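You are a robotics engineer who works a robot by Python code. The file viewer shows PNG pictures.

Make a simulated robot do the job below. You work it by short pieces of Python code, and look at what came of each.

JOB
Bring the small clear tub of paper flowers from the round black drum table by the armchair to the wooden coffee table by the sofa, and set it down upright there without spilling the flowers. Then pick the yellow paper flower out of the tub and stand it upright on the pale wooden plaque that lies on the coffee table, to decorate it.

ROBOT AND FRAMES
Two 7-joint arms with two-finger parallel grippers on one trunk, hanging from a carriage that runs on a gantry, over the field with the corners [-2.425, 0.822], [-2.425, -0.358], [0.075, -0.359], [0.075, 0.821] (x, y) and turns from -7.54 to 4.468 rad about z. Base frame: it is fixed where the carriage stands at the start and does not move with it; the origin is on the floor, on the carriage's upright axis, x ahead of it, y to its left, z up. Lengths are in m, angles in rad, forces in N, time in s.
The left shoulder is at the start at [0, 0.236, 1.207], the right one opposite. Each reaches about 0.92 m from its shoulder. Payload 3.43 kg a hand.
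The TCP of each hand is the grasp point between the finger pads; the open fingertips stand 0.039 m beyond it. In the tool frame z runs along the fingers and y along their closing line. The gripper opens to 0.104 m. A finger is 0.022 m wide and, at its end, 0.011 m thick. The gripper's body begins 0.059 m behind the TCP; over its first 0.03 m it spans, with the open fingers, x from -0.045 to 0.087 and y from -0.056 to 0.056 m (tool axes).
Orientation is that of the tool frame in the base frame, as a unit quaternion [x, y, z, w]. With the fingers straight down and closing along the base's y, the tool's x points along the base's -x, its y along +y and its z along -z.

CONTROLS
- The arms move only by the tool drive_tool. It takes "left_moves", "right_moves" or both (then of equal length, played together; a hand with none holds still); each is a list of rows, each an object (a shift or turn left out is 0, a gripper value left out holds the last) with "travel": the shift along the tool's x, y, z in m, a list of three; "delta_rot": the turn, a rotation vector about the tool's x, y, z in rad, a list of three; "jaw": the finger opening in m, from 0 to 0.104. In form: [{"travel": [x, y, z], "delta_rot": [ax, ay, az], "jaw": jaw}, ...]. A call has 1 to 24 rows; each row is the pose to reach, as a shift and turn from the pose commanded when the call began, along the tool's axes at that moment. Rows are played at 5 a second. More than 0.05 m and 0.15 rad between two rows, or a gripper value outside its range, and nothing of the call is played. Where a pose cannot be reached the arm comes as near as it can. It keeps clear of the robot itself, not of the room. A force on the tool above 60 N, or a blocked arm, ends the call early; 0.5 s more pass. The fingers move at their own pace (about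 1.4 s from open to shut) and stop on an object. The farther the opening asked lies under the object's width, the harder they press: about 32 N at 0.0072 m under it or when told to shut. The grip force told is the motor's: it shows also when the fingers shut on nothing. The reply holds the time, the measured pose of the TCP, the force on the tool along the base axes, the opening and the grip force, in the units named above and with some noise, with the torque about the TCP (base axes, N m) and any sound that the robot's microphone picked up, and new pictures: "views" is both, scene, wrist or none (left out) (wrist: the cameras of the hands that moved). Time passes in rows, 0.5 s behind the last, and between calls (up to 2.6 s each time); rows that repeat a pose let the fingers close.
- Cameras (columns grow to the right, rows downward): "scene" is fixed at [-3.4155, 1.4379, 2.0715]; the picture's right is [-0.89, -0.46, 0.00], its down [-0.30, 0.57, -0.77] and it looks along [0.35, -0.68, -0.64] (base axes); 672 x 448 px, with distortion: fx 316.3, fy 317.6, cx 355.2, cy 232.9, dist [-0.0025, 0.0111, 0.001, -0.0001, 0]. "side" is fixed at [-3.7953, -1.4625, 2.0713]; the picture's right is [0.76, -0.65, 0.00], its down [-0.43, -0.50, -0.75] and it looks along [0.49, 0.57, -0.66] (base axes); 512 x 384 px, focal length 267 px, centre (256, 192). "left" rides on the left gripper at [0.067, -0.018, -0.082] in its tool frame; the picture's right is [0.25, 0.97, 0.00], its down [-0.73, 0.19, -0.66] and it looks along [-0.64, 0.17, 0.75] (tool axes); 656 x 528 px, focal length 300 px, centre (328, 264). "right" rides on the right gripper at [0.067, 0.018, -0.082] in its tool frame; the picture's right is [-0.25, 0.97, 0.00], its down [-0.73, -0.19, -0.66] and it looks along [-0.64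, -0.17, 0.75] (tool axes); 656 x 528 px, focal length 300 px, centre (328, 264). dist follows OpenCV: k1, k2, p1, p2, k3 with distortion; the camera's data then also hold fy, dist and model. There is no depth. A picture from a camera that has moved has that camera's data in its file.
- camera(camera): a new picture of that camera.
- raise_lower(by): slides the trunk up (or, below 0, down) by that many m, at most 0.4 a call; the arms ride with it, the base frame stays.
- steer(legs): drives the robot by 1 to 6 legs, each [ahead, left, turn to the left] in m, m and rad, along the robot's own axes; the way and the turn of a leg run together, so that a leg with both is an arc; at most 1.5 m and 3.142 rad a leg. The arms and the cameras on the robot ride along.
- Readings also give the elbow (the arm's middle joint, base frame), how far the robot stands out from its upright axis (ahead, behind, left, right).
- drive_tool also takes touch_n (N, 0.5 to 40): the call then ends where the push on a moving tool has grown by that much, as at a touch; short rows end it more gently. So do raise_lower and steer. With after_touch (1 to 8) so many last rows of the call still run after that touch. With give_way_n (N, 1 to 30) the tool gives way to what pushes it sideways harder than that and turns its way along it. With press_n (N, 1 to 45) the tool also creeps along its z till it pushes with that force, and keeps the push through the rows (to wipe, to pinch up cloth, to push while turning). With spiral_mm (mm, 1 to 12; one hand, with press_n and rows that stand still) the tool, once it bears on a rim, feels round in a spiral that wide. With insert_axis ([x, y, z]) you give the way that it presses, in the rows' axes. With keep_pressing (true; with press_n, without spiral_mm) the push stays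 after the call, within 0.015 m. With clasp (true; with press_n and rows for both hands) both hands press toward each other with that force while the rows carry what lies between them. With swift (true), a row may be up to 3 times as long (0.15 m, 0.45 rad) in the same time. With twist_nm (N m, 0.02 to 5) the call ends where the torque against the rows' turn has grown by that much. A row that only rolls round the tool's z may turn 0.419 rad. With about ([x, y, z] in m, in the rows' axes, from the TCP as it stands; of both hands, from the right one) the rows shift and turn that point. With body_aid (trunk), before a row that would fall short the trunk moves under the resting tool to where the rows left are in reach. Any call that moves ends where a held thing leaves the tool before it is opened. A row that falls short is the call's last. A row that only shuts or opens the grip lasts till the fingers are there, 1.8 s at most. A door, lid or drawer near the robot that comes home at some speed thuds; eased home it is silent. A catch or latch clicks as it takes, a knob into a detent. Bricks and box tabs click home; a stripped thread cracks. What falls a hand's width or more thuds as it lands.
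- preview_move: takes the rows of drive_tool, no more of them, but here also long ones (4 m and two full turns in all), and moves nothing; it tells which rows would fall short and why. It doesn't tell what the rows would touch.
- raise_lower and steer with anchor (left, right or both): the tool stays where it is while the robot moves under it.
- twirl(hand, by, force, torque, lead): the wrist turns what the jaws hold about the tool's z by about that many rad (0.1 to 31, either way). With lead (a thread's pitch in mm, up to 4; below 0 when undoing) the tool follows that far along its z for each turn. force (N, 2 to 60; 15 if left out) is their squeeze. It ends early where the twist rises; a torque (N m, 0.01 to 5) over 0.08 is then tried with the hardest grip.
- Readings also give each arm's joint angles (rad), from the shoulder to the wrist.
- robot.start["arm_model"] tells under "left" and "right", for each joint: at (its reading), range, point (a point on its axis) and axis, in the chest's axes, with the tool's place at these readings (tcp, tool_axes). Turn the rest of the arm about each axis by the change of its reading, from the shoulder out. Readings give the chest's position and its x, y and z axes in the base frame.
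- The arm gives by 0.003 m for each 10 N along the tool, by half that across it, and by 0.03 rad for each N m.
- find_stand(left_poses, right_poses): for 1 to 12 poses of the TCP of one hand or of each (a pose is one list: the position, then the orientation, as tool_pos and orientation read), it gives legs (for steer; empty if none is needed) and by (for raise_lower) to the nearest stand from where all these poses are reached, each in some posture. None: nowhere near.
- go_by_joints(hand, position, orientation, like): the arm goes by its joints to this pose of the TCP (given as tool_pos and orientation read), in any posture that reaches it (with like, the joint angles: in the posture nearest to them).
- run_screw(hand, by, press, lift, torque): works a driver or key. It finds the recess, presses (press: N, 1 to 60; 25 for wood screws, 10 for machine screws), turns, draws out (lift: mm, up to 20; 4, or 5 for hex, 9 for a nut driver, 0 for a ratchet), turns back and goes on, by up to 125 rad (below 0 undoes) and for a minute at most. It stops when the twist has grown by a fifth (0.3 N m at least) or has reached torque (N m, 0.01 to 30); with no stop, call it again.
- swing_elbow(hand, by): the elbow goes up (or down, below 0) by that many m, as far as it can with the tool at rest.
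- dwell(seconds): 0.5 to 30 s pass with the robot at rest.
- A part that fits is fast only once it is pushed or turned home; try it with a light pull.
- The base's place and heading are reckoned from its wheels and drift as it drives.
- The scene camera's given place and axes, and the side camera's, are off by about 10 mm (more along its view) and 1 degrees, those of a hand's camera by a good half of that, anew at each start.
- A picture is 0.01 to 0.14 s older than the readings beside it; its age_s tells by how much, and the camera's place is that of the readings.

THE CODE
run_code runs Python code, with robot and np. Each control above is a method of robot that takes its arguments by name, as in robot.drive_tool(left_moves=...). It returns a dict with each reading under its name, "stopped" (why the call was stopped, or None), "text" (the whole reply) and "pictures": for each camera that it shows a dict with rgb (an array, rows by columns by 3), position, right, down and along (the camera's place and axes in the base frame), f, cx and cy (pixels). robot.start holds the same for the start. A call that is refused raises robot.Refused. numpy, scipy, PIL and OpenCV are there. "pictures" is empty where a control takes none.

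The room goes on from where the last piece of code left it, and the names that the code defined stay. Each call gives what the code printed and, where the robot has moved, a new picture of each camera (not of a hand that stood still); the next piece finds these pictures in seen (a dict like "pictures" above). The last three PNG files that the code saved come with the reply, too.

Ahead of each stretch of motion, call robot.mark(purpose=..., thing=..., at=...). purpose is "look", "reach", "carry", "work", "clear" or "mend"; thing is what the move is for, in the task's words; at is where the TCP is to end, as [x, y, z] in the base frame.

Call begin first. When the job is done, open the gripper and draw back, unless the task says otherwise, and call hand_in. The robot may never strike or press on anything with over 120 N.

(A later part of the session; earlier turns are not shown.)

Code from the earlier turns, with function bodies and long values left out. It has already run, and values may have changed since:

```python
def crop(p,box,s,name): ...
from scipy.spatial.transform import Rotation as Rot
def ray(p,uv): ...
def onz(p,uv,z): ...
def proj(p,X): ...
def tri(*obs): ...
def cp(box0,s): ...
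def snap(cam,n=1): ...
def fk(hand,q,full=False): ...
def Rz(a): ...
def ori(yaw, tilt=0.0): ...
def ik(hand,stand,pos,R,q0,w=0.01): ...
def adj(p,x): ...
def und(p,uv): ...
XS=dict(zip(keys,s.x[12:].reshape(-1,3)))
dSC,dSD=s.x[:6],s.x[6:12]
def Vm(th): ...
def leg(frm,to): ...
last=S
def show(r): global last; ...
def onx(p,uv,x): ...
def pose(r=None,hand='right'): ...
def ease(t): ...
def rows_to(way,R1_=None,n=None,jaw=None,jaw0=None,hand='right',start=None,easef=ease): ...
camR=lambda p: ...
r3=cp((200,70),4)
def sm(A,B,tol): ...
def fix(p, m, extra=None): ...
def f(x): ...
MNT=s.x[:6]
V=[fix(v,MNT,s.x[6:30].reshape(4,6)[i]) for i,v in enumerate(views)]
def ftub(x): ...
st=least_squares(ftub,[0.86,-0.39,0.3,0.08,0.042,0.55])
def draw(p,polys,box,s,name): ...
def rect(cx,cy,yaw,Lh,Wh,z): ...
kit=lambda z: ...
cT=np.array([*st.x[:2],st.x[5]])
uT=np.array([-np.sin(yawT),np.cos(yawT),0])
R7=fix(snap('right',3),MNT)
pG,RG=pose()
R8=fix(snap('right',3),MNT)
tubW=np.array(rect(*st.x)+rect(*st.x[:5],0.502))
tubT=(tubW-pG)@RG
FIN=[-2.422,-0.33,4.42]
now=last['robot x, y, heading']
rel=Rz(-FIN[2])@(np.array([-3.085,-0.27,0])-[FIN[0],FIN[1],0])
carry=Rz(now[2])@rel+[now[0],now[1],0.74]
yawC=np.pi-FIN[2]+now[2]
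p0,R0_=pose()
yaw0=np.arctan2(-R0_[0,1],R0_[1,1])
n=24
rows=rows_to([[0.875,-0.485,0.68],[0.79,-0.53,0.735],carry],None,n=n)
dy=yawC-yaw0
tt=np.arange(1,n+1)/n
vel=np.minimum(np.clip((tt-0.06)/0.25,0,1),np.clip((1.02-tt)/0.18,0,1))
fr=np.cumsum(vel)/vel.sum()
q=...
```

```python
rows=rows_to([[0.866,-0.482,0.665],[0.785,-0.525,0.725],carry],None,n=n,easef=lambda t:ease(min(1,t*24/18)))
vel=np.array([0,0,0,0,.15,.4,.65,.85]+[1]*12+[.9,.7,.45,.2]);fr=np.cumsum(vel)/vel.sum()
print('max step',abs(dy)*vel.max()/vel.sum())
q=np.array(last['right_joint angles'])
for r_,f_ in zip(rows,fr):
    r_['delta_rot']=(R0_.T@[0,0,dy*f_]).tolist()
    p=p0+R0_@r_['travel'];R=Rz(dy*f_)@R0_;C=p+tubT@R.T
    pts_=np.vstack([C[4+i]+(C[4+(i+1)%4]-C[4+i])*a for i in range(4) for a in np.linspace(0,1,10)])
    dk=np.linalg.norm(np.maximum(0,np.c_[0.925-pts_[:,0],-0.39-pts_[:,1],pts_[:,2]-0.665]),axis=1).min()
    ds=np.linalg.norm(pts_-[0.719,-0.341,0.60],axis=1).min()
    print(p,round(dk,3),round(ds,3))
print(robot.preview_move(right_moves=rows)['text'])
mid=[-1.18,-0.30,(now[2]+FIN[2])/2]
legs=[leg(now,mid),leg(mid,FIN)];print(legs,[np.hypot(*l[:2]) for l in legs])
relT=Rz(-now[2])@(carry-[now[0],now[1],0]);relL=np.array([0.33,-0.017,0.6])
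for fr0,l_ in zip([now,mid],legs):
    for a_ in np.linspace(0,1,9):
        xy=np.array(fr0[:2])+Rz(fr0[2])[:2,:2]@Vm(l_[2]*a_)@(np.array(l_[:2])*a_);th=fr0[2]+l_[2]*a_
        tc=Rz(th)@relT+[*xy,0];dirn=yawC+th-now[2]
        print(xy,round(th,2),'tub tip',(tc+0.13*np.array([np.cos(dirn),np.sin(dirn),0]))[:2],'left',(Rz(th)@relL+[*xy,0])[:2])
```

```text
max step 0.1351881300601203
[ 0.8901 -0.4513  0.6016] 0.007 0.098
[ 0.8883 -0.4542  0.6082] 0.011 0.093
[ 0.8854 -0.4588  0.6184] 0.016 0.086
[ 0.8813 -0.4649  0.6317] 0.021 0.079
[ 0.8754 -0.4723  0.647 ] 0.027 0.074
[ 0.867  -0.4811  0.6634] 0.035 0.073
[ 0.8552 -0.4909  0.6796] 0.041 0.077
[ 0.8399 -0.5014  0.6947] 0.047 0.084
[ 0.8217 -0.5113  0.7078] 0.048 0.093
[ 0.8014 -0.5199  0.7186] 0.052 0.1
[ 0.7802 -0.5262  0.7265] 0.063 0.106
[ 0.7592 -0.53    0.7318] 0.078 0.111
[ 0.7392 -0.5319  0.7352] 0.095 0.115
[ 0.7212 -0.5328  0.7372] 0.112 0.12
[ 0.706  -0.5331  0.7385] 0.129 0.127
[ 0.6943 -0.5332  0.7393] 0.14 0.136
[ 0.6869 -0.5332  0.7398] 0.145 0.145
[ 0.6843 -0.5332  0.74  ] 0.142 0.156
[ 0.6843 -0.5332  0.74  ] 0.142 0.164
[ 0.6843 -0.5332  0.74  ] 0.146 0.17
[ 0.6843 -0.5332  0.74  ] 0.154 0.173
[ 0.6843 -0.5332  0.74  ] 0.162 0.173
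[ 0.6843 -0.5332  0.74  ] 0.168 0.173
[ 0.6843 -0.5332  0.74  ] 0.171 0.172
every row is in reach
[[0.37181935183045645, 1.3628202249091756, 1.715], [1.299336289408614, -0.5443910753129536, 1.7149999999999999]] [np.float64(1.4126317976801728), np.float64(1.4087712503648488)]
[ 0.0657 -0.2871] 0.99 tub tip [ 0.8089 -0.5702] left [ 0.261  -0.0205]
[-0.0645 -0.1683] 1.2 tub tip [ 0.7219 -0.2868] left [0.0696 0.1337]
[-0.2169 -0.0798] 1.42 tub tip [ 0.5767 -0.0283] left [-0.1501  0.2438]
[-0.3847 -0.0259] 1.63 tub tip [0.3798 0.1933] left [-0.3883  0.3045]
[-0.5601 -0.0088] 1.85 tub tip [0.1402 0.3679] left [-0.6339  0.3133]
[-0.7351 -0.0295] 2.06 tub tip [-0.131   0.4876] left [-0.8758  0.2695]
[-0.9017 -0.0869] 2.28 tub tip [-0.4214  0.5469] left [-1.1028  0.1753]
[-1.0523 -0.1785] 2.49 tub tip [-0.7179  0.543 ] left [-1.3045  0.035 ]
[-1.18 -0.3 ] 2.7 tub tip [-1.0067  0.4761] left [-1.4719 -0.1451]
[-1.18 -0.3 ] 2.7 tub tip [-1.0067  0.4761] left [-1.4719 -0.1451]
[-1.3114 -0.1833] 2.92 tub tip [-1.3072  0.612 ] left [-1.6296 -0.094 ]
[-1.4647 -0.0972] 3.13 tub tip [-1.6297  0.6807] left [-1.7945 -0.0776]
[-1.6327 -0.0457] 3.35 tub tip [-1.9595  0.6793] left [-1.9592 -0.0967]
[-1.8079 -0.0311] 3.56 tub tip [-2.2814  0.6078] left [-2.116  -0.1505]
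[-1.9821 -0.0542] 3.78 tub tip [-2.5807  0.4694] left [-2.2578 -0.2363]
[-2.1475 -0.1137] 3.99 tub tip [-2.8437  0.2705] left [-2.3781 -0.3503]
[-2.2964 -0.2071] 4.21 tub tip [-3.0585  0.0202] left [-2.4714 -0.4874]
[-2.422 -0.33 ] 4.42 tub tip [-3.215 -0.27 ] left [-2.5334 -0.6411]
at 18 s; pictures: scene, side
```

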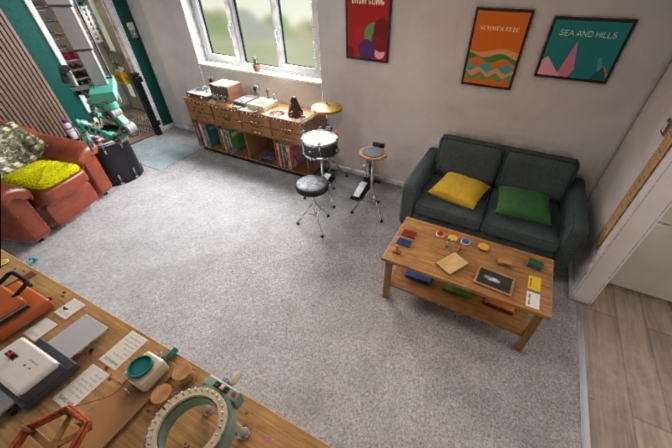

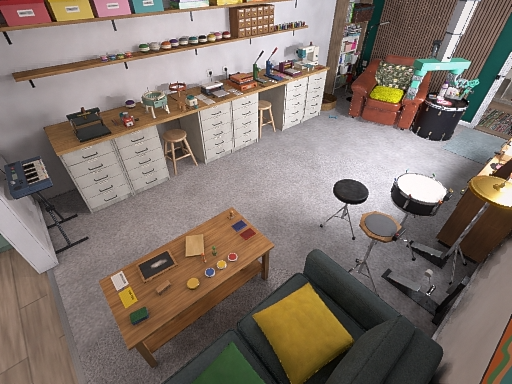

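```python
robot.mark(purpose='carry',thing='small clear tub of paper flowers',at=[-3.085,-0.27,0.513])
show(robot.drive_tool(right_moves=rows))
R9=fix(snap('right',3),MNT)
crop(R9,(150,100,540,410),2.8,'a.png')
p,R=pose();print('tub up',R@RG.T@[0,0,1])
```

```text
time_s: 23.6
left_tool_pos: [0.2563, -0.0201, 0.6362]
left_orientation: [-0.475, 0.88, 0.001, 0.0]
left_contact_force: [0.7, -0.3, 0.7]
left_moment: [-0.01, 0.03, 0.0]
left_opening: 0.104
left_grip_force: 0.1
left_joint angles: [-0.653, -0.613, 1.429, 1.129, 1.009, -2.532, 1.663]
left_elbow: [-0.0868, -0.1416, 0.7498]
right_tool_pos: [0.6851, -0.5352, 0.7401]
right_orientation: [0.139, 0.974, -0.023, 0.179]
right_contact_force: [0.0, -0.5, -0.6]
right_moment: [0.02, 0.0, -0.01]
right_opening: 0.0852
right_grip_force: 19.1
right_joint angles: [1.264, -0.791, 1.606, 1.33, 0.798, -2.231, 0.806]
right_elbow: [0.287, -0.4236, 0.766]
right joints allow a turn about the tool's z of: [2.269, -4.189]
trunk travel left (down, up): [-0.076, 0.564]
robot x, y, heading: [0.0657, -0.2871, 0.99]
stands out: [0.385, 0.164, 0.379, 0.693]
chest position: [0.0605, -0.2866, 0.9642]
chest axes: [[0.5488, 0.8359, 0.0], [-0.8359, 0.5488, 0.0001], [0.0001, 0.0, 1.0]]
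tub up [-0.0011 -0.0034  1.    ]
at 24 s; pictures: scene, right, side, a.png
```

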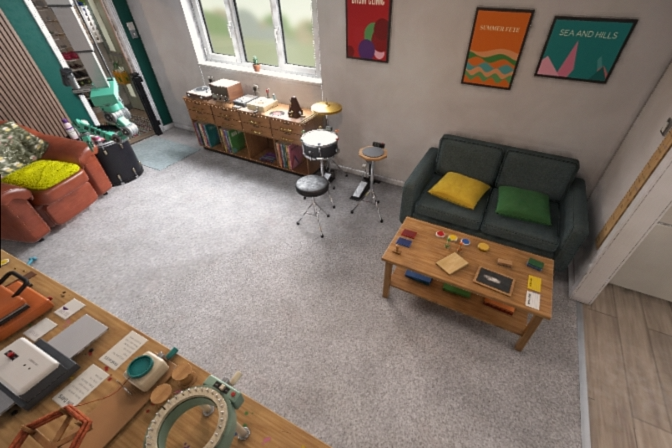

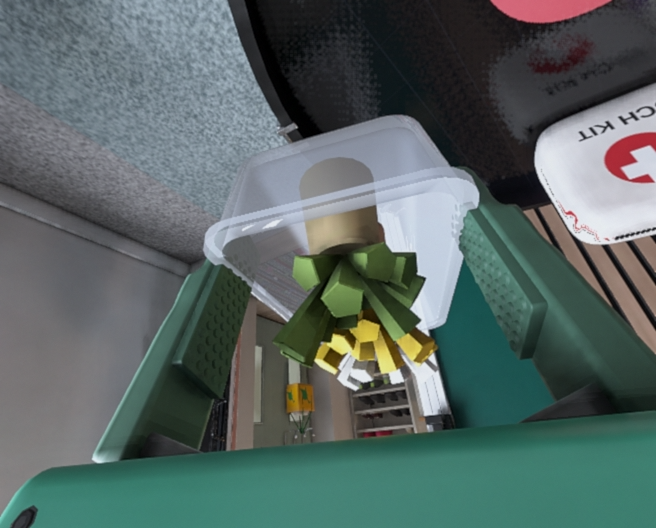

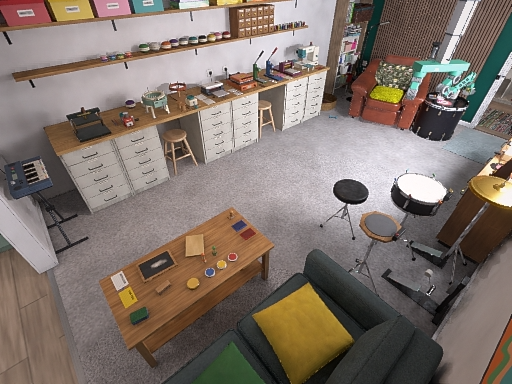

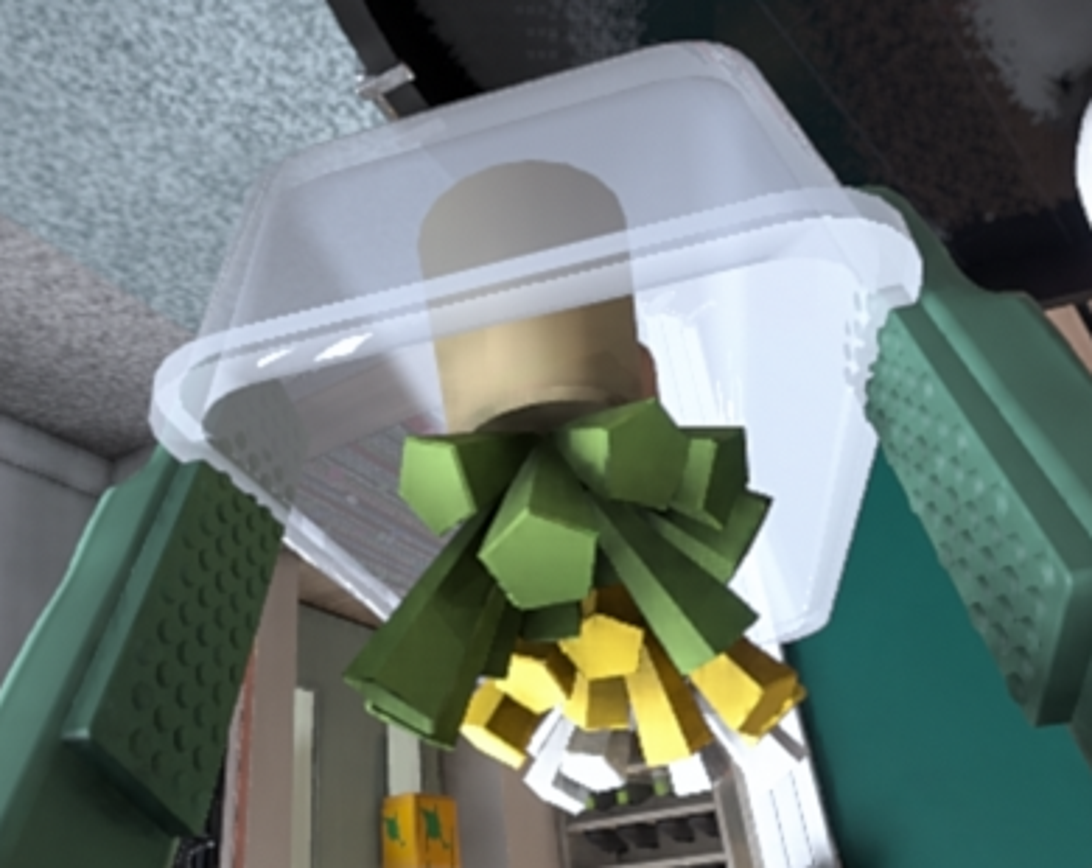

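```python
robot.mark(purpose='carry',thing='small clear tub of paper flowers',at=[-3.085,-0.27,0.513])
show(robot.steer(legs=legs))
R10=fix(snap('right',3),MNT)
SC1=adj(snap('scene',4),dSC);SD1=adj(snap('side',4),dSD)
crop(SC1,(340,130,570,330),4.5,'a.png');crop(SD1,(130,130,350,330),4.5,'b.png')
```

```text
time_s: 37.7
left_tool_pos: [-2.5482, -0.6221, 0.6362]
left_orientation: [0.815, 0.579, 0.0, 0.0]
left_contact_force: [0.9, 0.3, -0.4]
left_moment: [0.01, 0.02, 0.02]
left_opening: 0.104
left_grip_force: 0.1
left_joint angles: [-0.653, -0.613, 1.428, 1.129, 1.009, -2.532, 1.663]
left_elbow: [-2.245, -0.42, 0.751]
right_tool_pos: [-3.0888, -0.2241, 0.7397]
right_orientation: [0.983, -0.018, -0.18, -0.001]
right_contact_force: [-0.2, -0.4, -0.7]
right_moment: [-0.01, -0.05, -0.02]
right_opening: 0.0852
right_grip_force: 19.0
right_joint angles: [1.264, -0.791, 1.606, 1.33, 0.798, -2.231, 0.806]
right_elbow: [-2.6764, -0.2387, 0.7683]
trunk travel left (down, up): [-0.058, 0.582]
robot x, y, heading: [-2.4214, -0.3163, -1.903]
stands out: [0.384, 0.164, 0.379, 0.693]
chest position: [-2.4242, -0.316, 0.9665]
chest axes: [[-0.3306, -0.9438, -0.0002], [0.9438, -0.3306, 0.0003], [-0.0003, -0.0001, 1.0]]
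cut short: leg 1, 2
at 38 s; pictures: scene, right, left, side, a.png, b.png
```

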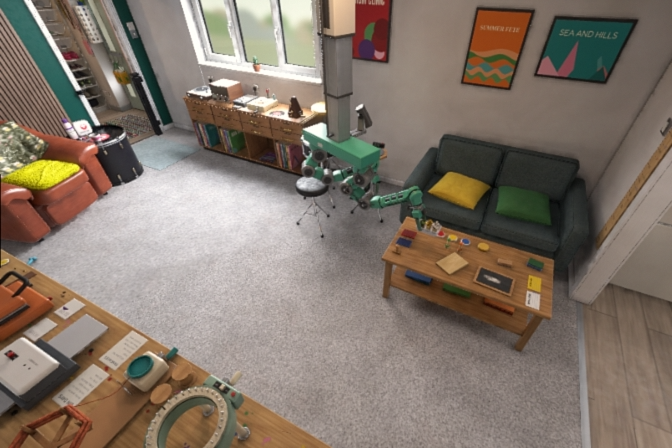

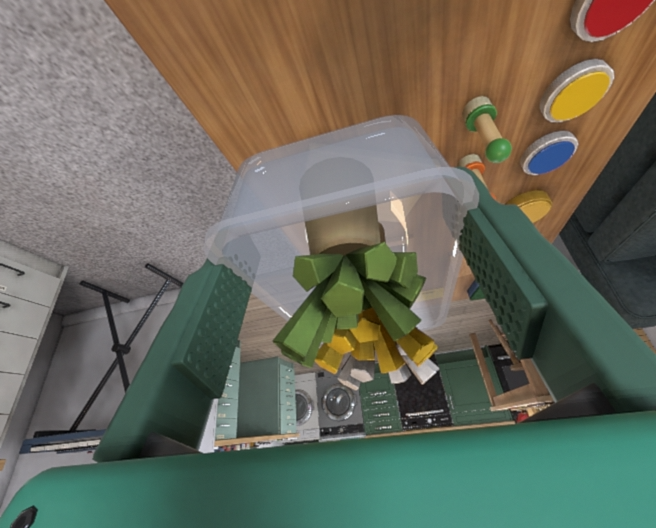

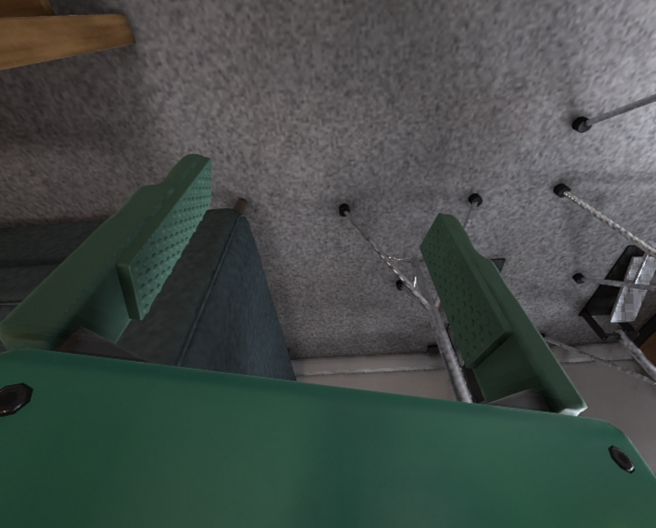

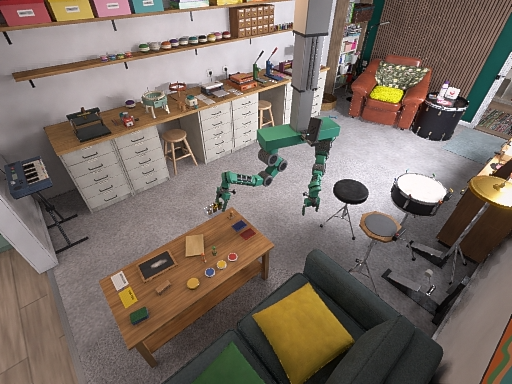

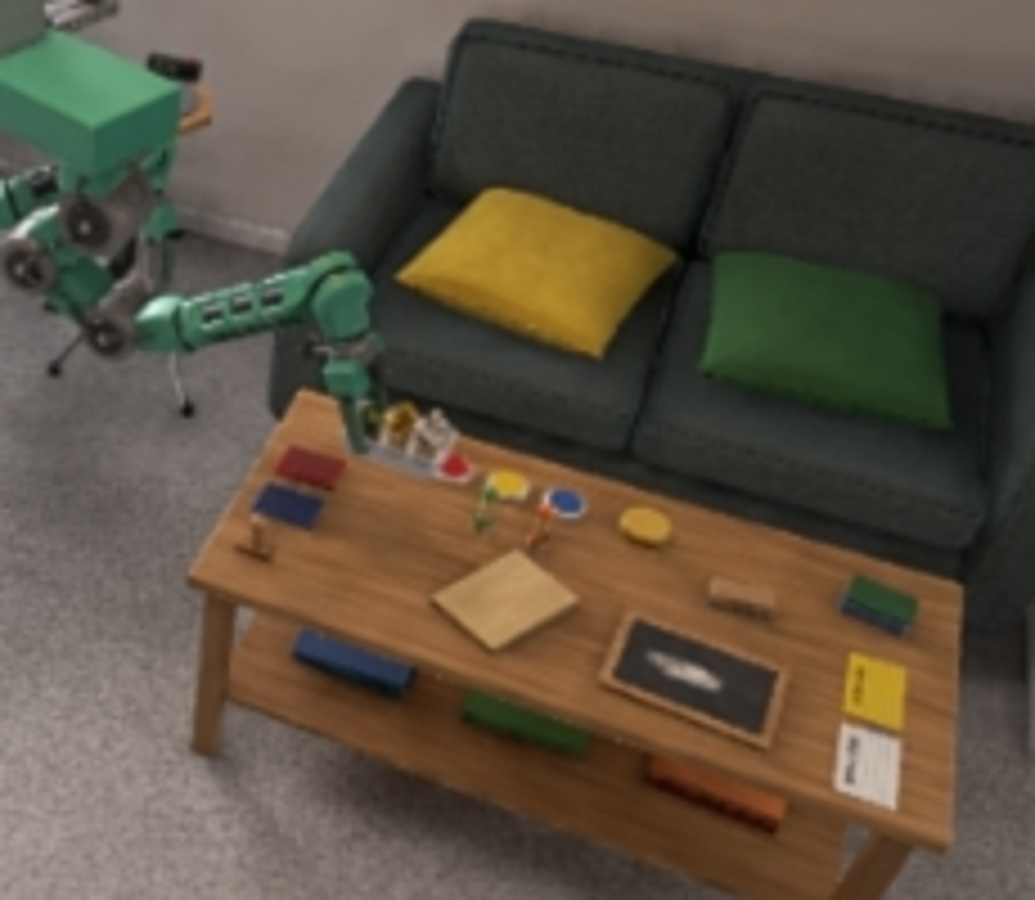

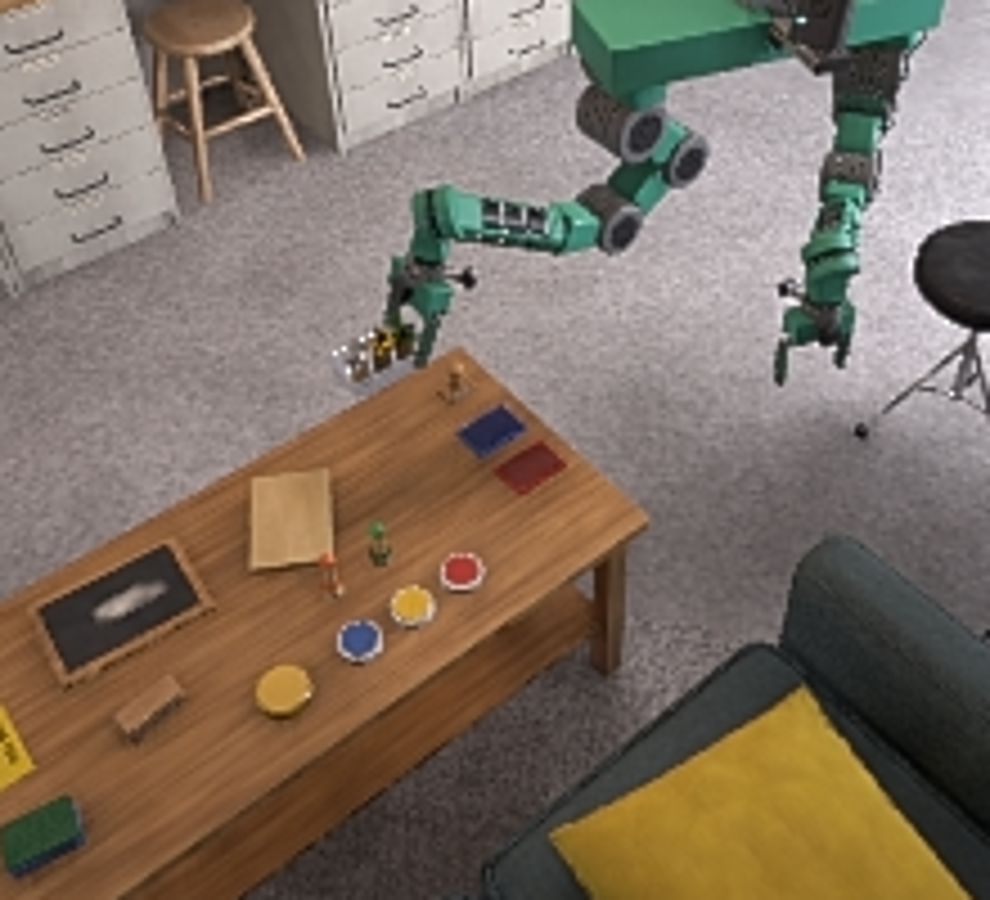

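```python
for k,u in {'green_top':(499,150),'green_base':(481,112),'yel':(580,92),'blue':(550,154),'orange_base':(472,168)}.items():
    print(k,XS[k],onz(R10,u,XS[k][2]),onz(R10,u,XS[k][2])-XS[k])
print('front edge',onz(R10,(105,0),0.46),onz(R10,(238,170),0.46),'back edge',onz(R10,(655,97),0.46),onz(R10,(560,232),0.46))
aa=cp((340,130),4.5);bb2=cp((130,130),4.5)
p,R=pose()
print('yellow in tub',tri((SC1,aa(401,418)),(SD1,bb2(383,342))), p+R@(RG.T@(np.array([0.869,-0.393,0.565])-pG)))
crop(R10,(150,100,540,410),2.8,'a.png')
```

```text
green_top [-3.2642 -0.3768  0.5364] [-3.2791 -0.3822  0.5364] [-0.0149 -0.0055  0.    ]
green_base [-3.2647 -0.3754  0.4681] [-3.2809 -0.3855  0.4681] [-0.0162 -0.0101  0.    ]
yel [-3.2785 -0.4847  0.4748] [-3.2891 -0.4937  0.4748] [-0.0106 -0.009   0.    ]
blue [-3.3746 -0.4837  0.4745] [-3.3852 -0.4925  0.4745] [-0.0106 -0.0088  0.    ]
orange_base [-3.354  -0.3764  0.4659] [-3.3807 -0.3878  0.4659] [-0.0268 -0.0114  0.    ]
front edge [-3.06   -0.0602  0.46  ] [-3.2617 -0.0629  0.46  ] back edge [-3.3465 -0.6075  0.46  ] [-3.6727 -0.6092  0.46  ]
yellow in tub (array([-3.1279, -0.2262,  0.7508]), [0.0002, 0.0002]) [-3.1417 -0.2225  0.7494]
at 38 s; pictures: a.png
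```

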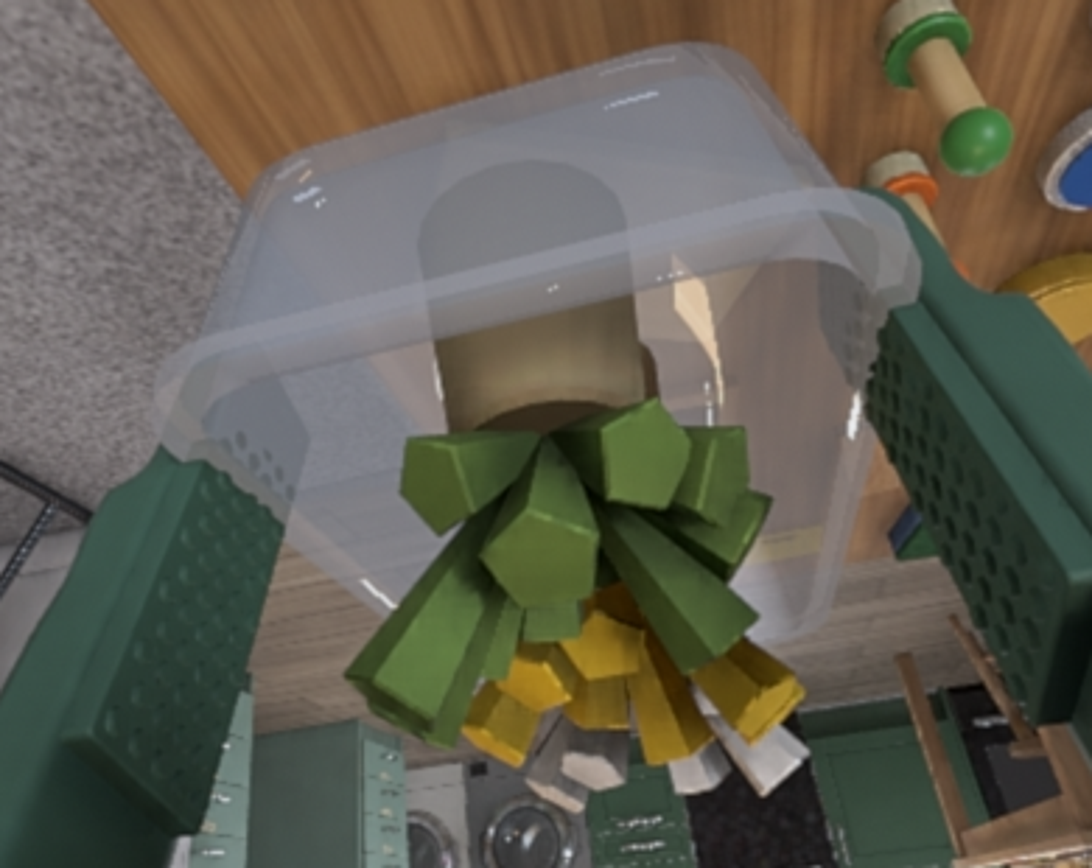

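```python
p,R=pose()
yawP=np.arctan2(-R[0,1],R[1,1]);print(yawP)
yawG=np.arctan2(-RG[0,1],RG[1,1])
Rpl=Rz(yawP-yawG)@RG
rows=rows_to([[-3.09,-0.26,0.545]],Rpl,n=10)
pv=robot.preview_move(right_moves=rows)['text'];print(pv)
robot.mark(purpose='carry',thing='small clear tub of paper flowers',at=[-3.09,-0.26,0.513])
show(robot.drive_tool(right_moves=rows))
R11=fix(snap('right',4),MNT)
crop(R11,(0,0,656,400),1.7,'a.png')
```

```text
3.1058013649360765
every row is in reach
time_s: 40.0
left_tool_pos: [-2.5485, -0.6224, 0.6364]
left_orientation: [0.815, 0.579, 0.0, 0.0]
left_contact_force: [0.6, -0.7, -1.4]
left_moment: [0.0, 0.01, 0.04]
left_opening: 0.104
left_grip_force: 0.1
left_joint angles: [-0.653, -0.616, 1.442, 1.124, 1.019, -2.545, 1.672]
left_elbow: [-2.2419, -0.4235, 0.7447]
right_tool_pos: [-3.0895, -0.2614, 0.5434]
right_orientation: [0.983, -0.018, -0.18, -0.001]
right_contact_force: [-1.2, 0.2, 0.2]
right_moment: [0.0, -0.04, -0.02]
right_opening: 0.0852
right_grip_force: 18.1
right_joint angles: [1.166, -0.768, 1.197, 1.323, 0.469, -1.667, 0.611]
right_elbow: [-2.6366, -0.2339, 0.7137]
right joints allow a turn about the tool's z of: [2.443, -3.665]
trunk travel left (down, up): [-0.058, 0.582]
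robot x, y, heading: [-2.4214, -0.3164, -1.903]
stands out: [0.385, 0.164, 0.379, 0.682]
chest position: [-2.4254, -0.3158, 0.9607]
chest axes: [[-0.3305, -0.9438, 0.0], [0.9438, -0.3305, 0.0001], [-0.0001, 0.0, 1.0]]
at 40 s; pictures: scene, right, side, a.png
```

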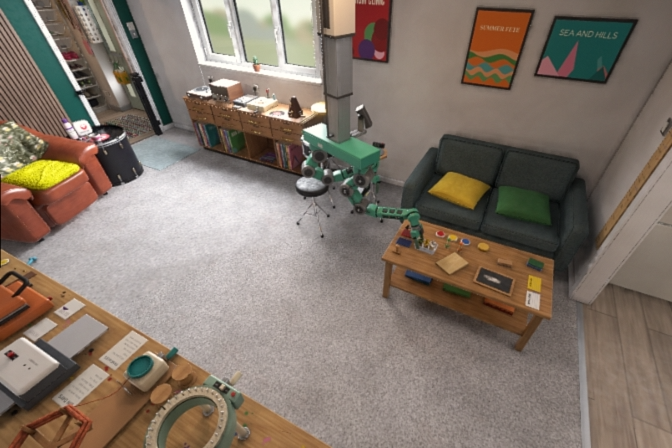

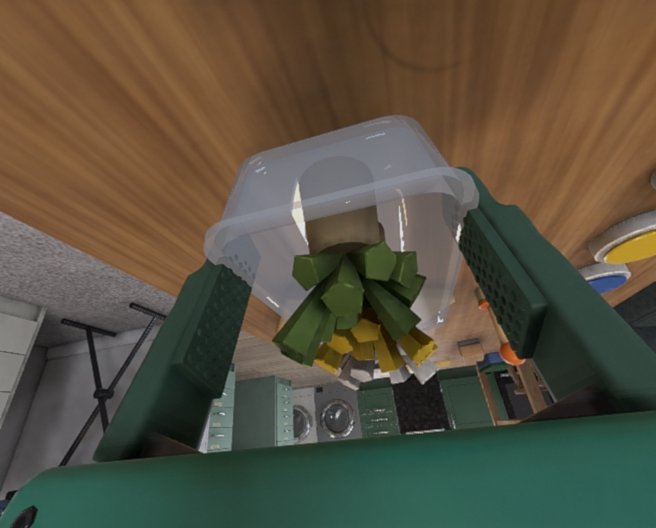

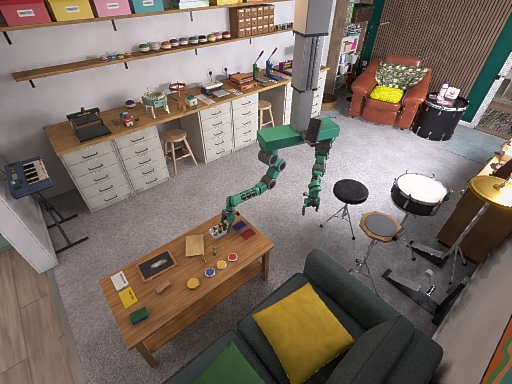

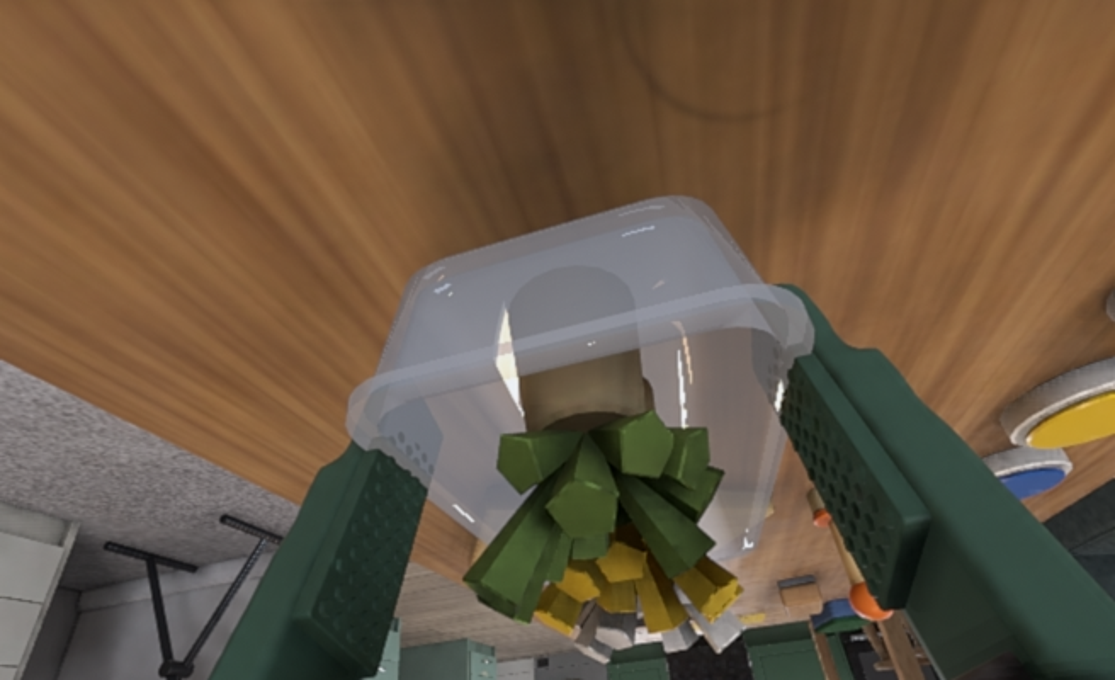

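```python
for z in (0.45,0.46,0.47):
    print(z,onz(R10,(105,0),z),onz(R10,(238,170),z),onz(R11,(0,211.5),z),onz(R11,(176,297),z))
```

```text
0.45 [-3.062  -0.0548  0.45  ] [-3.2698 -0.0575  0.45  ] [-3.0854 -0.0456  0.45  ] [-3.243  -0.0455  0.45  ]
0.46 [-3.06   -0.0602  0.46  ] [-3.2617 -0.0629  0.46  ] [-3.0791 -0.0619  0.46  ] [-3.2255 -0.0619  0.46  ]
0.47 [-3.058  -0.0657  0.47  ] [-3.2536 -0.0683  0.47  ] [-3.0727 -0.0783  0.47  ] [-3.208  -0.0783  0.47  ]
at 40 s; pictures: none, as the robot has not moved
```

```python
p,R=pose()
zs=[0.539,0.534,0.529,0.524,0.520,0.5175,0.516,0.5145,0.513,0.5115,0.510,0.5085]
rv=Rot.from_matrix(R.T@Rpl).as_rotvec();print(rv)
rows=[{'travel':(R.T@[0,0,z-p[2]]).tolist()} for z in zs]
show(robot.drive_tool(right_moves=rows,touch_n=2.5))
R12=fix(snap('right',3),MNT)
crop(R12,(150,100,540,410),2.8,'a.png')
```

```text
[ 0.0029 -0.0005 -0.0011]
time_s: 42.9
left_tool_pos: [-2.5487, -0.6224, 0.6364]
left_orientation: [0.815, 0.579, 0.0, 0.0]
left_contact_force: [-0.1, 0.0, 0.1]
left_moment: [0.01, -0.01, -0.01]
left_opening: 0.104
left_grip_force: 0.1
left_joint angles: [-0.653, -0.616, 1.442, 1.124, 1.019, -2.545, 1.672]
left_elbow: [-2.2419, -0.4235, 0.7447]
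right_tool_pos: [-3.0902, -0.2601, 0.5144]
right_orientation: [0.983, -0.019, -0.181, -0.002]
right_contact_force: [0.9, -0.7, 0.7]
right_moment: [0.04, 0.01, -0.02]
right_opening: 0.0852
right_grip_force: 18.3
right_joint angles: [1.166, -0.744, 1.147, 1.286, 0.433, -1.583, 0.579]
right_elbow: [-2.6372, -0.2367, 0.7069]
right joints allow a turn about the tool's z of: [2.443, -3.491]
trunk travel left (down, up): [-0.054, 0.586]
robot x, y, heading: [-2.4214, -0.3164, -1.903]
stands out: [0.385, 0.164, 0.379, 0.683]
chest position: [-2.4255, -0.3158, 0.9607]
chest axes: [[-0.3305, -0.9438, 0.0], [0.9438, -0.3305, 0.0], [0.0, 0.0, 1.0]]
stopped in row 12 (right hand): the force on the tool changed by as much as was asked; the commanded pose now lies on the row's line, as far along as the tool got
at 43 s; pictures: scene, right, side, a.png
```

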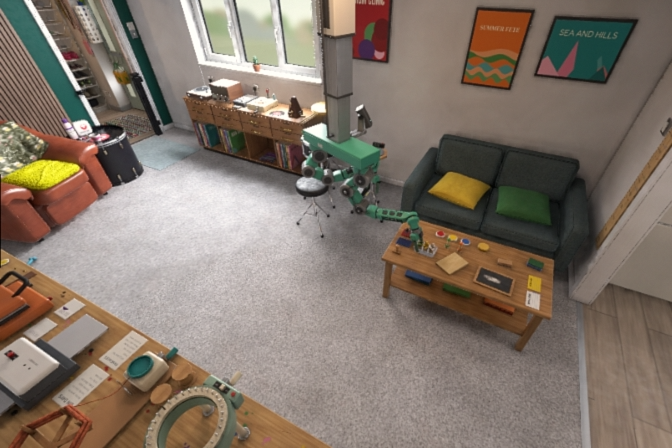

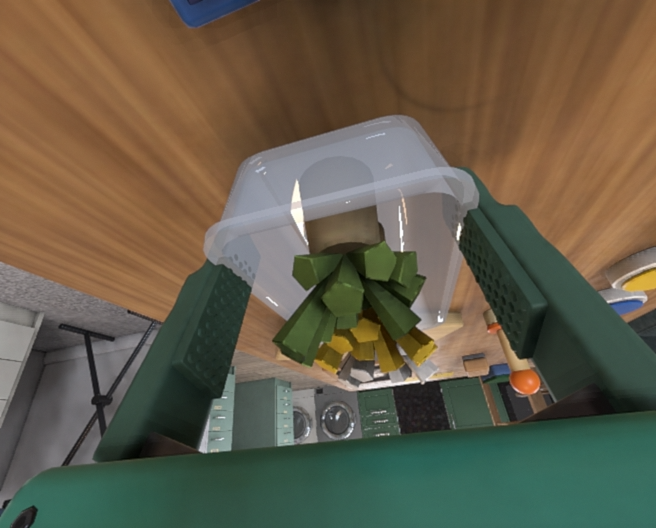

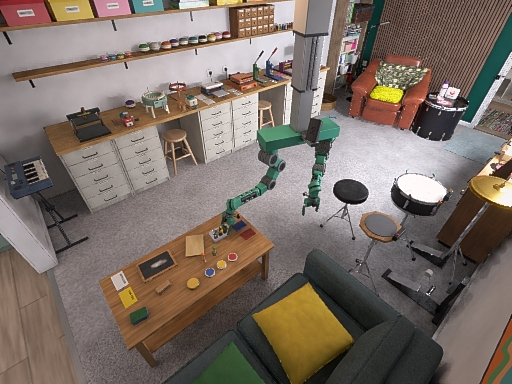

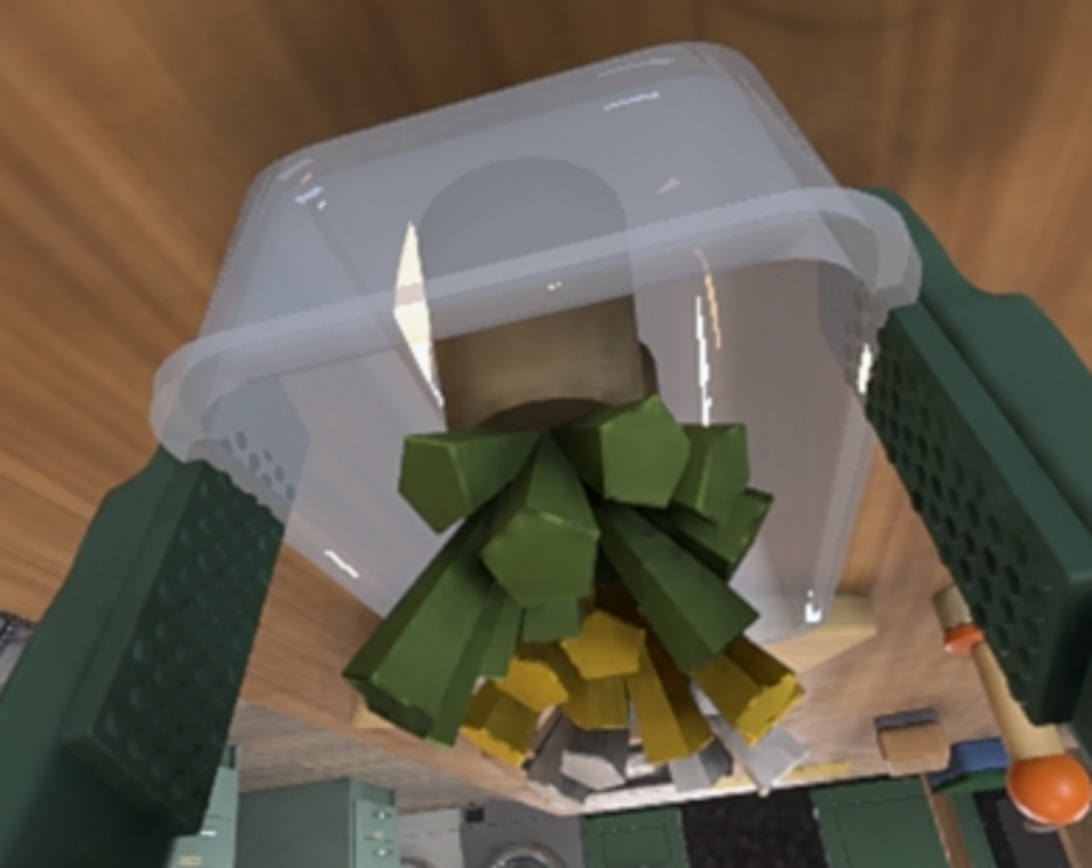

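```python
pP,RP=pose()
M=RP@RG.T
toT=lambda X:pP+M@(np.array(X)-pG)
cN=toT(cT);uN=M@uT;uN[2]=0;uN/=np.linalg.norm(uN);wN=np.cross(uN,[0,0,1]);yawN=np.arctan2(uN[1],uN[0])
yh=toT([0.869,-0.393,0.567]);print(cN,uN,yh)
Rf=ori(yawN,0.25)
F=np.array([yh[0],yh[1],0.526])-0.0245*Rf[:,2];print(F)
robot.mark(purpose='clear',thing='small clear tub of paper flowers',at=(pP+[0,0,0.04]).tolist())
show(robot.drive_tool(right_moves=[{'jaw':0.102}]))
rows=rows_to([pP+[0,0,0.022]+0.001*uN,[*(pP+0.018*uN)[:2],0.553],F],Rf,n=9)
p0,R0_=pose()
for r_ in rows:
    p=p0+R0_@r_['travel'];R=R0_@Rot.from_rotvec(r_['delta_rot']).as_matrix();t=p+R@[0.011,0,0.039];print(p,t)
robot.mark(purpose='reach',thing='yellow paper flower',at=F.tolist())
show(robot.drive_tool(right_moves=rows))
R13=fix(snap('right',4),MNT)
crop(R13,(150,60,540,430),2.8,'a.png')
```

```text
[-3.1431 -0.2577  0.5041] [-0.9994  0.036   0.    ] [-3.1431 -0.2584  0.5262]
[-3.1371 -0.2586  0.5497]
time_s: 43.6
left_tool_pos: [-2.5487, -0.6224, 0.6364]
left_orientation: [0.815, 0.579, 0.0, 0.0]
left_contact_force: [-0.1, -0.3, 0.1]
left_mean force: [0.11, -0.1, -0.15]
left_moment: [-0.01, 0.0, 0.01]
left_opening: 0.104
left_grip_force: 0.0
left_joint angles: [-0.653, -0.616, 1.442, 1.124, 1.019, -2.545, 1.672]
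left_elbow: [-2.2419, -0.4235, 0.7447]
right_tool_pos: [-3.0901, -0.2601, 0.5143]
right_orientation: [0.983, -0.019, -0.181, -0.002]
right_contact_force: [-0.2, 0.3, -0.1]
right_mean force: [-0.14, -0.02, 0.41]
right_moment: [-0.02, 0.02, 0.01]
right_opening: 0.1018
right_grip_force: 0.0
right_joint angles: [1.166, -0.744, 1.145, 1.286, 0.433, -1.583, 0.579]
right_elbow: [-2.6372, -0.2367, 0.7069]
right joints allow a turn about the tool's z of: [2.443, -3.491]
trunk travel left (down, up): [-0.054, 0.586]
robot x, y, heading: [-2.4214, -0.3164, -1.903]
stands out: [0.385, 0.164, 0.379, 0.686]
chest position: [-2.4255, -0.3158, 0.9607]
chest axes: [[-0.3305, -0.9438, 0.0], [0.9438, -0.3305, 0.0], [0.0, 0.0, 1.0]]
[-3.0898 -0.2601  0.5169] [-3.0933 -0.2601  0.4766]
[-3.0894 -0.2601  0.524 ] [-3.0924 -0.2601  0.4836]
[-3.0904 -0.2601  0.5338] [-3.0928 -0.2601  0.4934]
[-3.096  -0.2599  0.5444] [-3.0977 -0.2599  0.5039]
[-3.1062 -0.2595  0.5522] [-3.1071 -0.2595  0.5117]
[-3.1174 -0.2592  0.5542] [-3.1176 -0.2592  0.5137]
[-3.1274 -0.2589  0.5526] [-3.127  -0.2589  0.5121]
[-3.1344 -0.2587  0.5506] [-3.1336 -0.2587  0.5101]
[-3.1371 -0.2586  0.5497] [-3.1361 -0.2586  0.5092]
time_s: 45.8
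left_tool_pos: [-2.5487, -0.6224, 0.6364]
left_orientation: [0.815, 0.579, 0.0, 0.0]
left_contact_force: [-0.3, -0.5, -0.6]
left_moment: [-0.02, 0.02, 0.0]
left_opening: 0.104
left_grip_force: 0.1
left_joint angles: [-0.653, -0.616, 1.442, 1.124, 1.019, -2.545, 1.672]
left_elbow: [-2.2419, -0.4235, 0.7447]
right_tool_pos: [-3.1368, -0.2595, 0.5506]
right_orientation: [0.992, -0.019, -0.124, -0.004]
right_contact_force: [-0.1, 0.1, -0.3]
right_moment: [0.02, 0.02, 0.02]
right_opening: 0.1018
right_grip_force: 0.1
right_joint angles: [1.18, -0.483, 1.215, 1.035, 0.555, -1.84, 0.67]
right_elbow: [-2.7079, -0.2401, 0.7228]
right joints allow a turn about the tool's z of: [2.269, -3.665]
trunk travel left (down, up): [-0.054, 0.586]
robot x, y, heading: [-2.4214, -0.3164, -1.903]
stands out: [0.385, 0.164, 0.379, 0.728]
chest position: [-2.4256, -0.3158, 0.9607]
chest axes: [[-0.3305, -0.9438, 0.0], [0.9438, -0.3305, 0.0], [0.0001, 0.0, 1.0]]
at 46 s; pictures: scene, right, side, a.png
```

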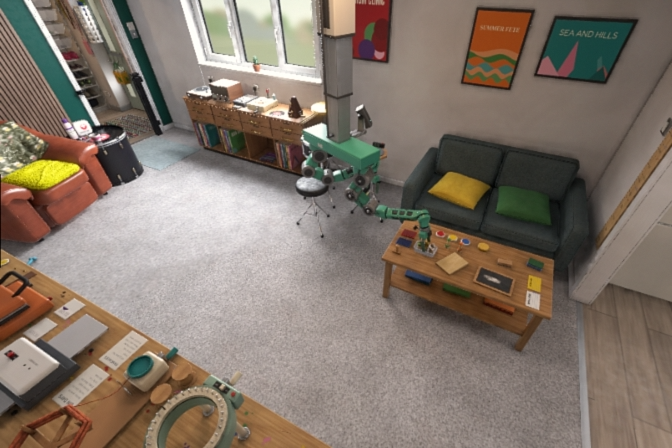

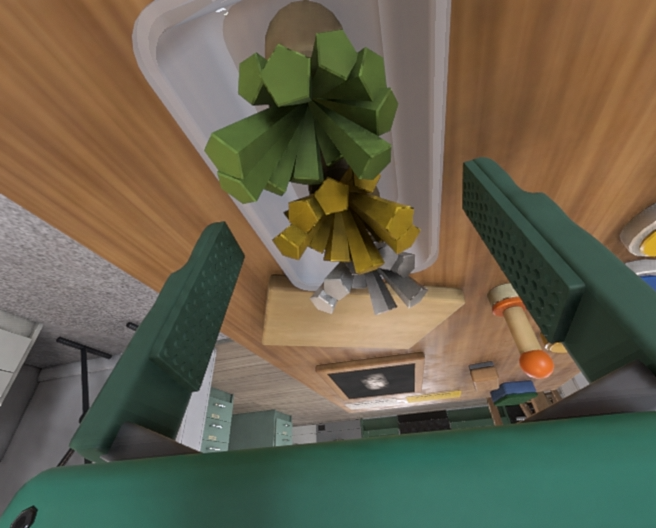

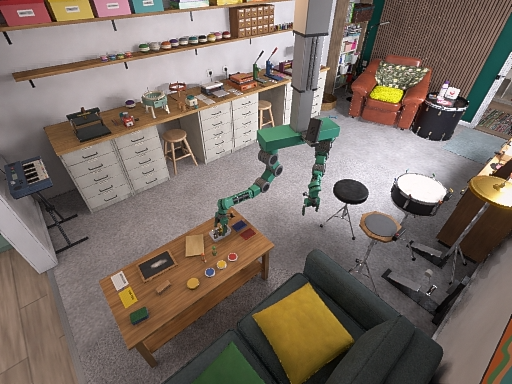

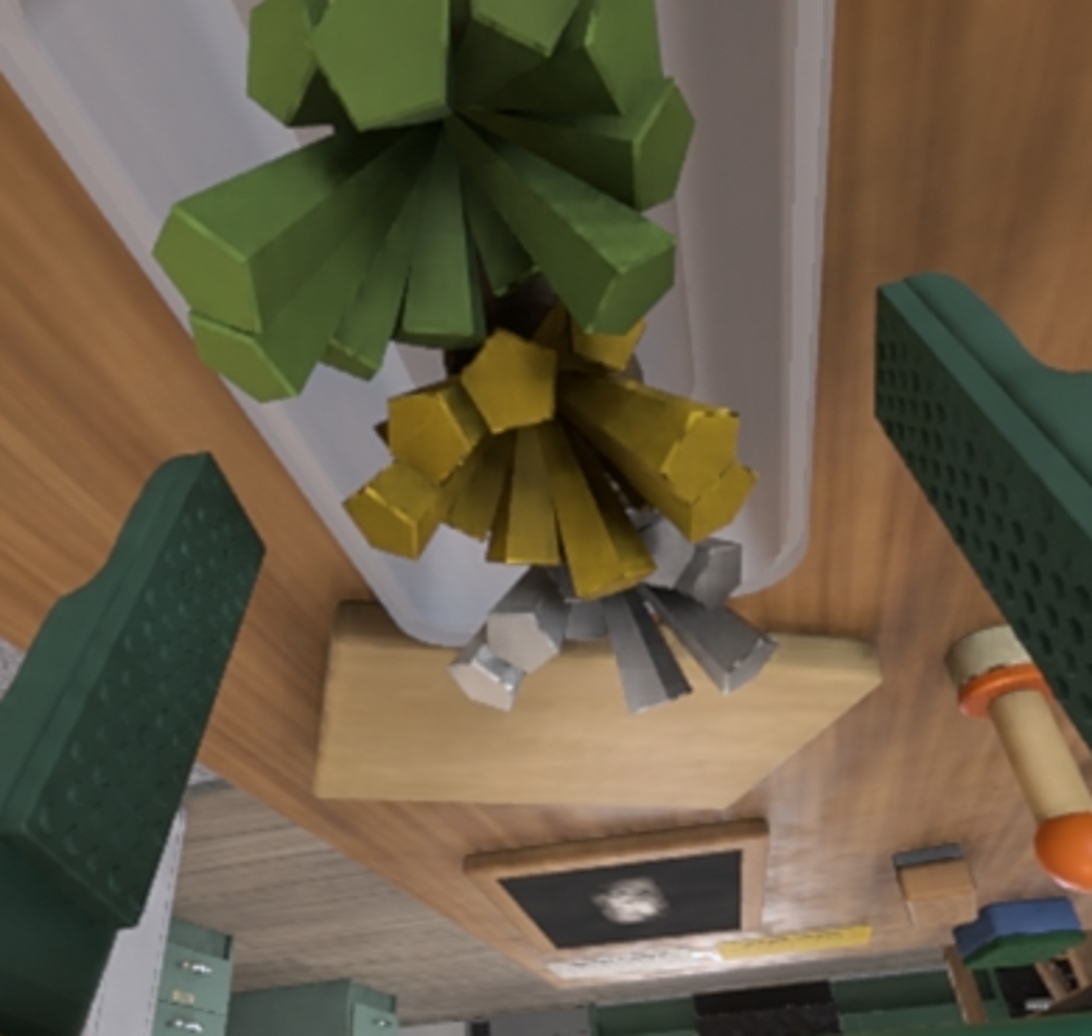

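```python
e=cp((150,60),2.8);g=cp((150,100),2.8)
p,R=pose()
Vt3=dict(V[3]);Vt3['position']=toT(V[3]['position'])
for k in('right','down','along'):Vt3[k]=M@V[3][k]
sw=lambda X:np.array([(X-cN)@uN,(X-cN)@wN,X[2]-0.461])
for k,ob in {'y2':(e(510,383),g(603,646),r3(432,484)),'y3':(e(385,520),g(495,730),r3(345,580)),'yR1':(e(703,452),g(762,700),r3(553,522)),'y5':(e(425,436),g(535,676),r3(376,522)),'g2':((288,74),g(540,556),r3(335,277)),'g3':(e(635,285),g(722,645),r3(492,408)),'gL':(e(210,268),g(385,698),r3(240,390))}.items():
    X,er=tri((R13,ob[0]),(R12,ob[1]),(Vt3,ob[2]));print(k,'s,w,h',sw(X),'tool',R.T@(X-p),er)
print('pad line at head height',sw(p+0.0255*R[:,2]))
b1=onz(R13,e(338,603),0.461);b2_=onz(R13,e(872,642),0.461);print('bottom corners',b1,b2_)
for z in(0.473,0.476,0.479):
    C=[onz(R13,e(*u),z) for u in[(330,648),(882,681),(723,808),(315,796)]];print(z,C,np.mean(C,0))
```

```text
y2 s,w,h [-0.0196 -0.0009  0.0669] tool [ 0.0184 -0.0006  0.0187] [0.0001, 0.0001, 0.0002]
y3 s,w,h [-0.0096  0.0202  0.0754] tool [ 0.0066 -0.0218  0.013 ] [0.0007, 0.0007, 0.0007]
yR1 s,w,h [-0.0093 -0.0225  0.0765] tool [0.0061 0.021  0.0119] [0.0005, 0.0002, 0.0007]
y5 s,w,h [-0.0167  0.0114  0.0693] tool [ 0.0149 -0.013   0.0172] [0.0005, 0.0007, 0.0003]
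g2 s,w,h [-0.0617 -0.0001  0.0676] tool [ 0.059  -0.0015  0.0077] [0.0006, 0.0004, 0.0005]
g3 s,w,h [-0.0332 -0.018   0.0729] tool [0.0301 0.0164 0.0095] [0.0009, 0.0004, 0.0007]
gL s,w,h [-0.0524  0.0214  0.0778] tool [ 0.0475 -0.0231  0.0002] [0.0003, 0.0009, 0.0006]
pad line at head height [-0.0001 -0.0015  0.0649]
bottom corners [-3.2535 -0.1683  0.461 ] [-3.3516 -0.3371  0.461 ]
0.473 [array([-3.2598, -0.1631,  0.473 ]), array([-3.3606, -0.3375,  0.473 ]), array([-3.4776, -0.2697,  0.473 ]), array([-3.3742, -0.0992,  0.473 ])] [-3.3681 -0.2174  0.473 ]
0.476 [array([-3.2552, -0.1655,  0.476 ]), array([-3.3538, -0.3362,  0.476 ]), array([-3.4683, -0.2698,  0.476 ]), array([-3.3671, -0.1031,  0.476 ])] [-3.3611 -0.2187  0.476 ]
0.479 [array([-3.2506, -0.168 ,  0.479 ]), array([-3.3469, -0.3348,  0.479 ]), array([-3.4589, -0.27  ,  0.479 ]), array([-3.36  , -0.1069,  0.479 ])] [-3.3541 -0.2199  0.479 ]
at 46 s; pictures: none, as the robot has not moved
```

```python
robot.mark(purpose='reach',thing='yellow paper flower',at=p.tolist())
r_=robot.drive_tool(right_moves=[{'jaw':0.050}]);last=r_
print(r_['right_opening'],r_['right_grip_force'],r_['right_mean force'],r_['stopped'])
R14=fix(snap('right',4),MNT)
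crop(R14,(150,60,540,430),2.8,'a.png')
```

```text
0.0506 0.2 [0.05, 0.03, -0.01] None
at 47 s; pictures: scene, right, side, a.png
```

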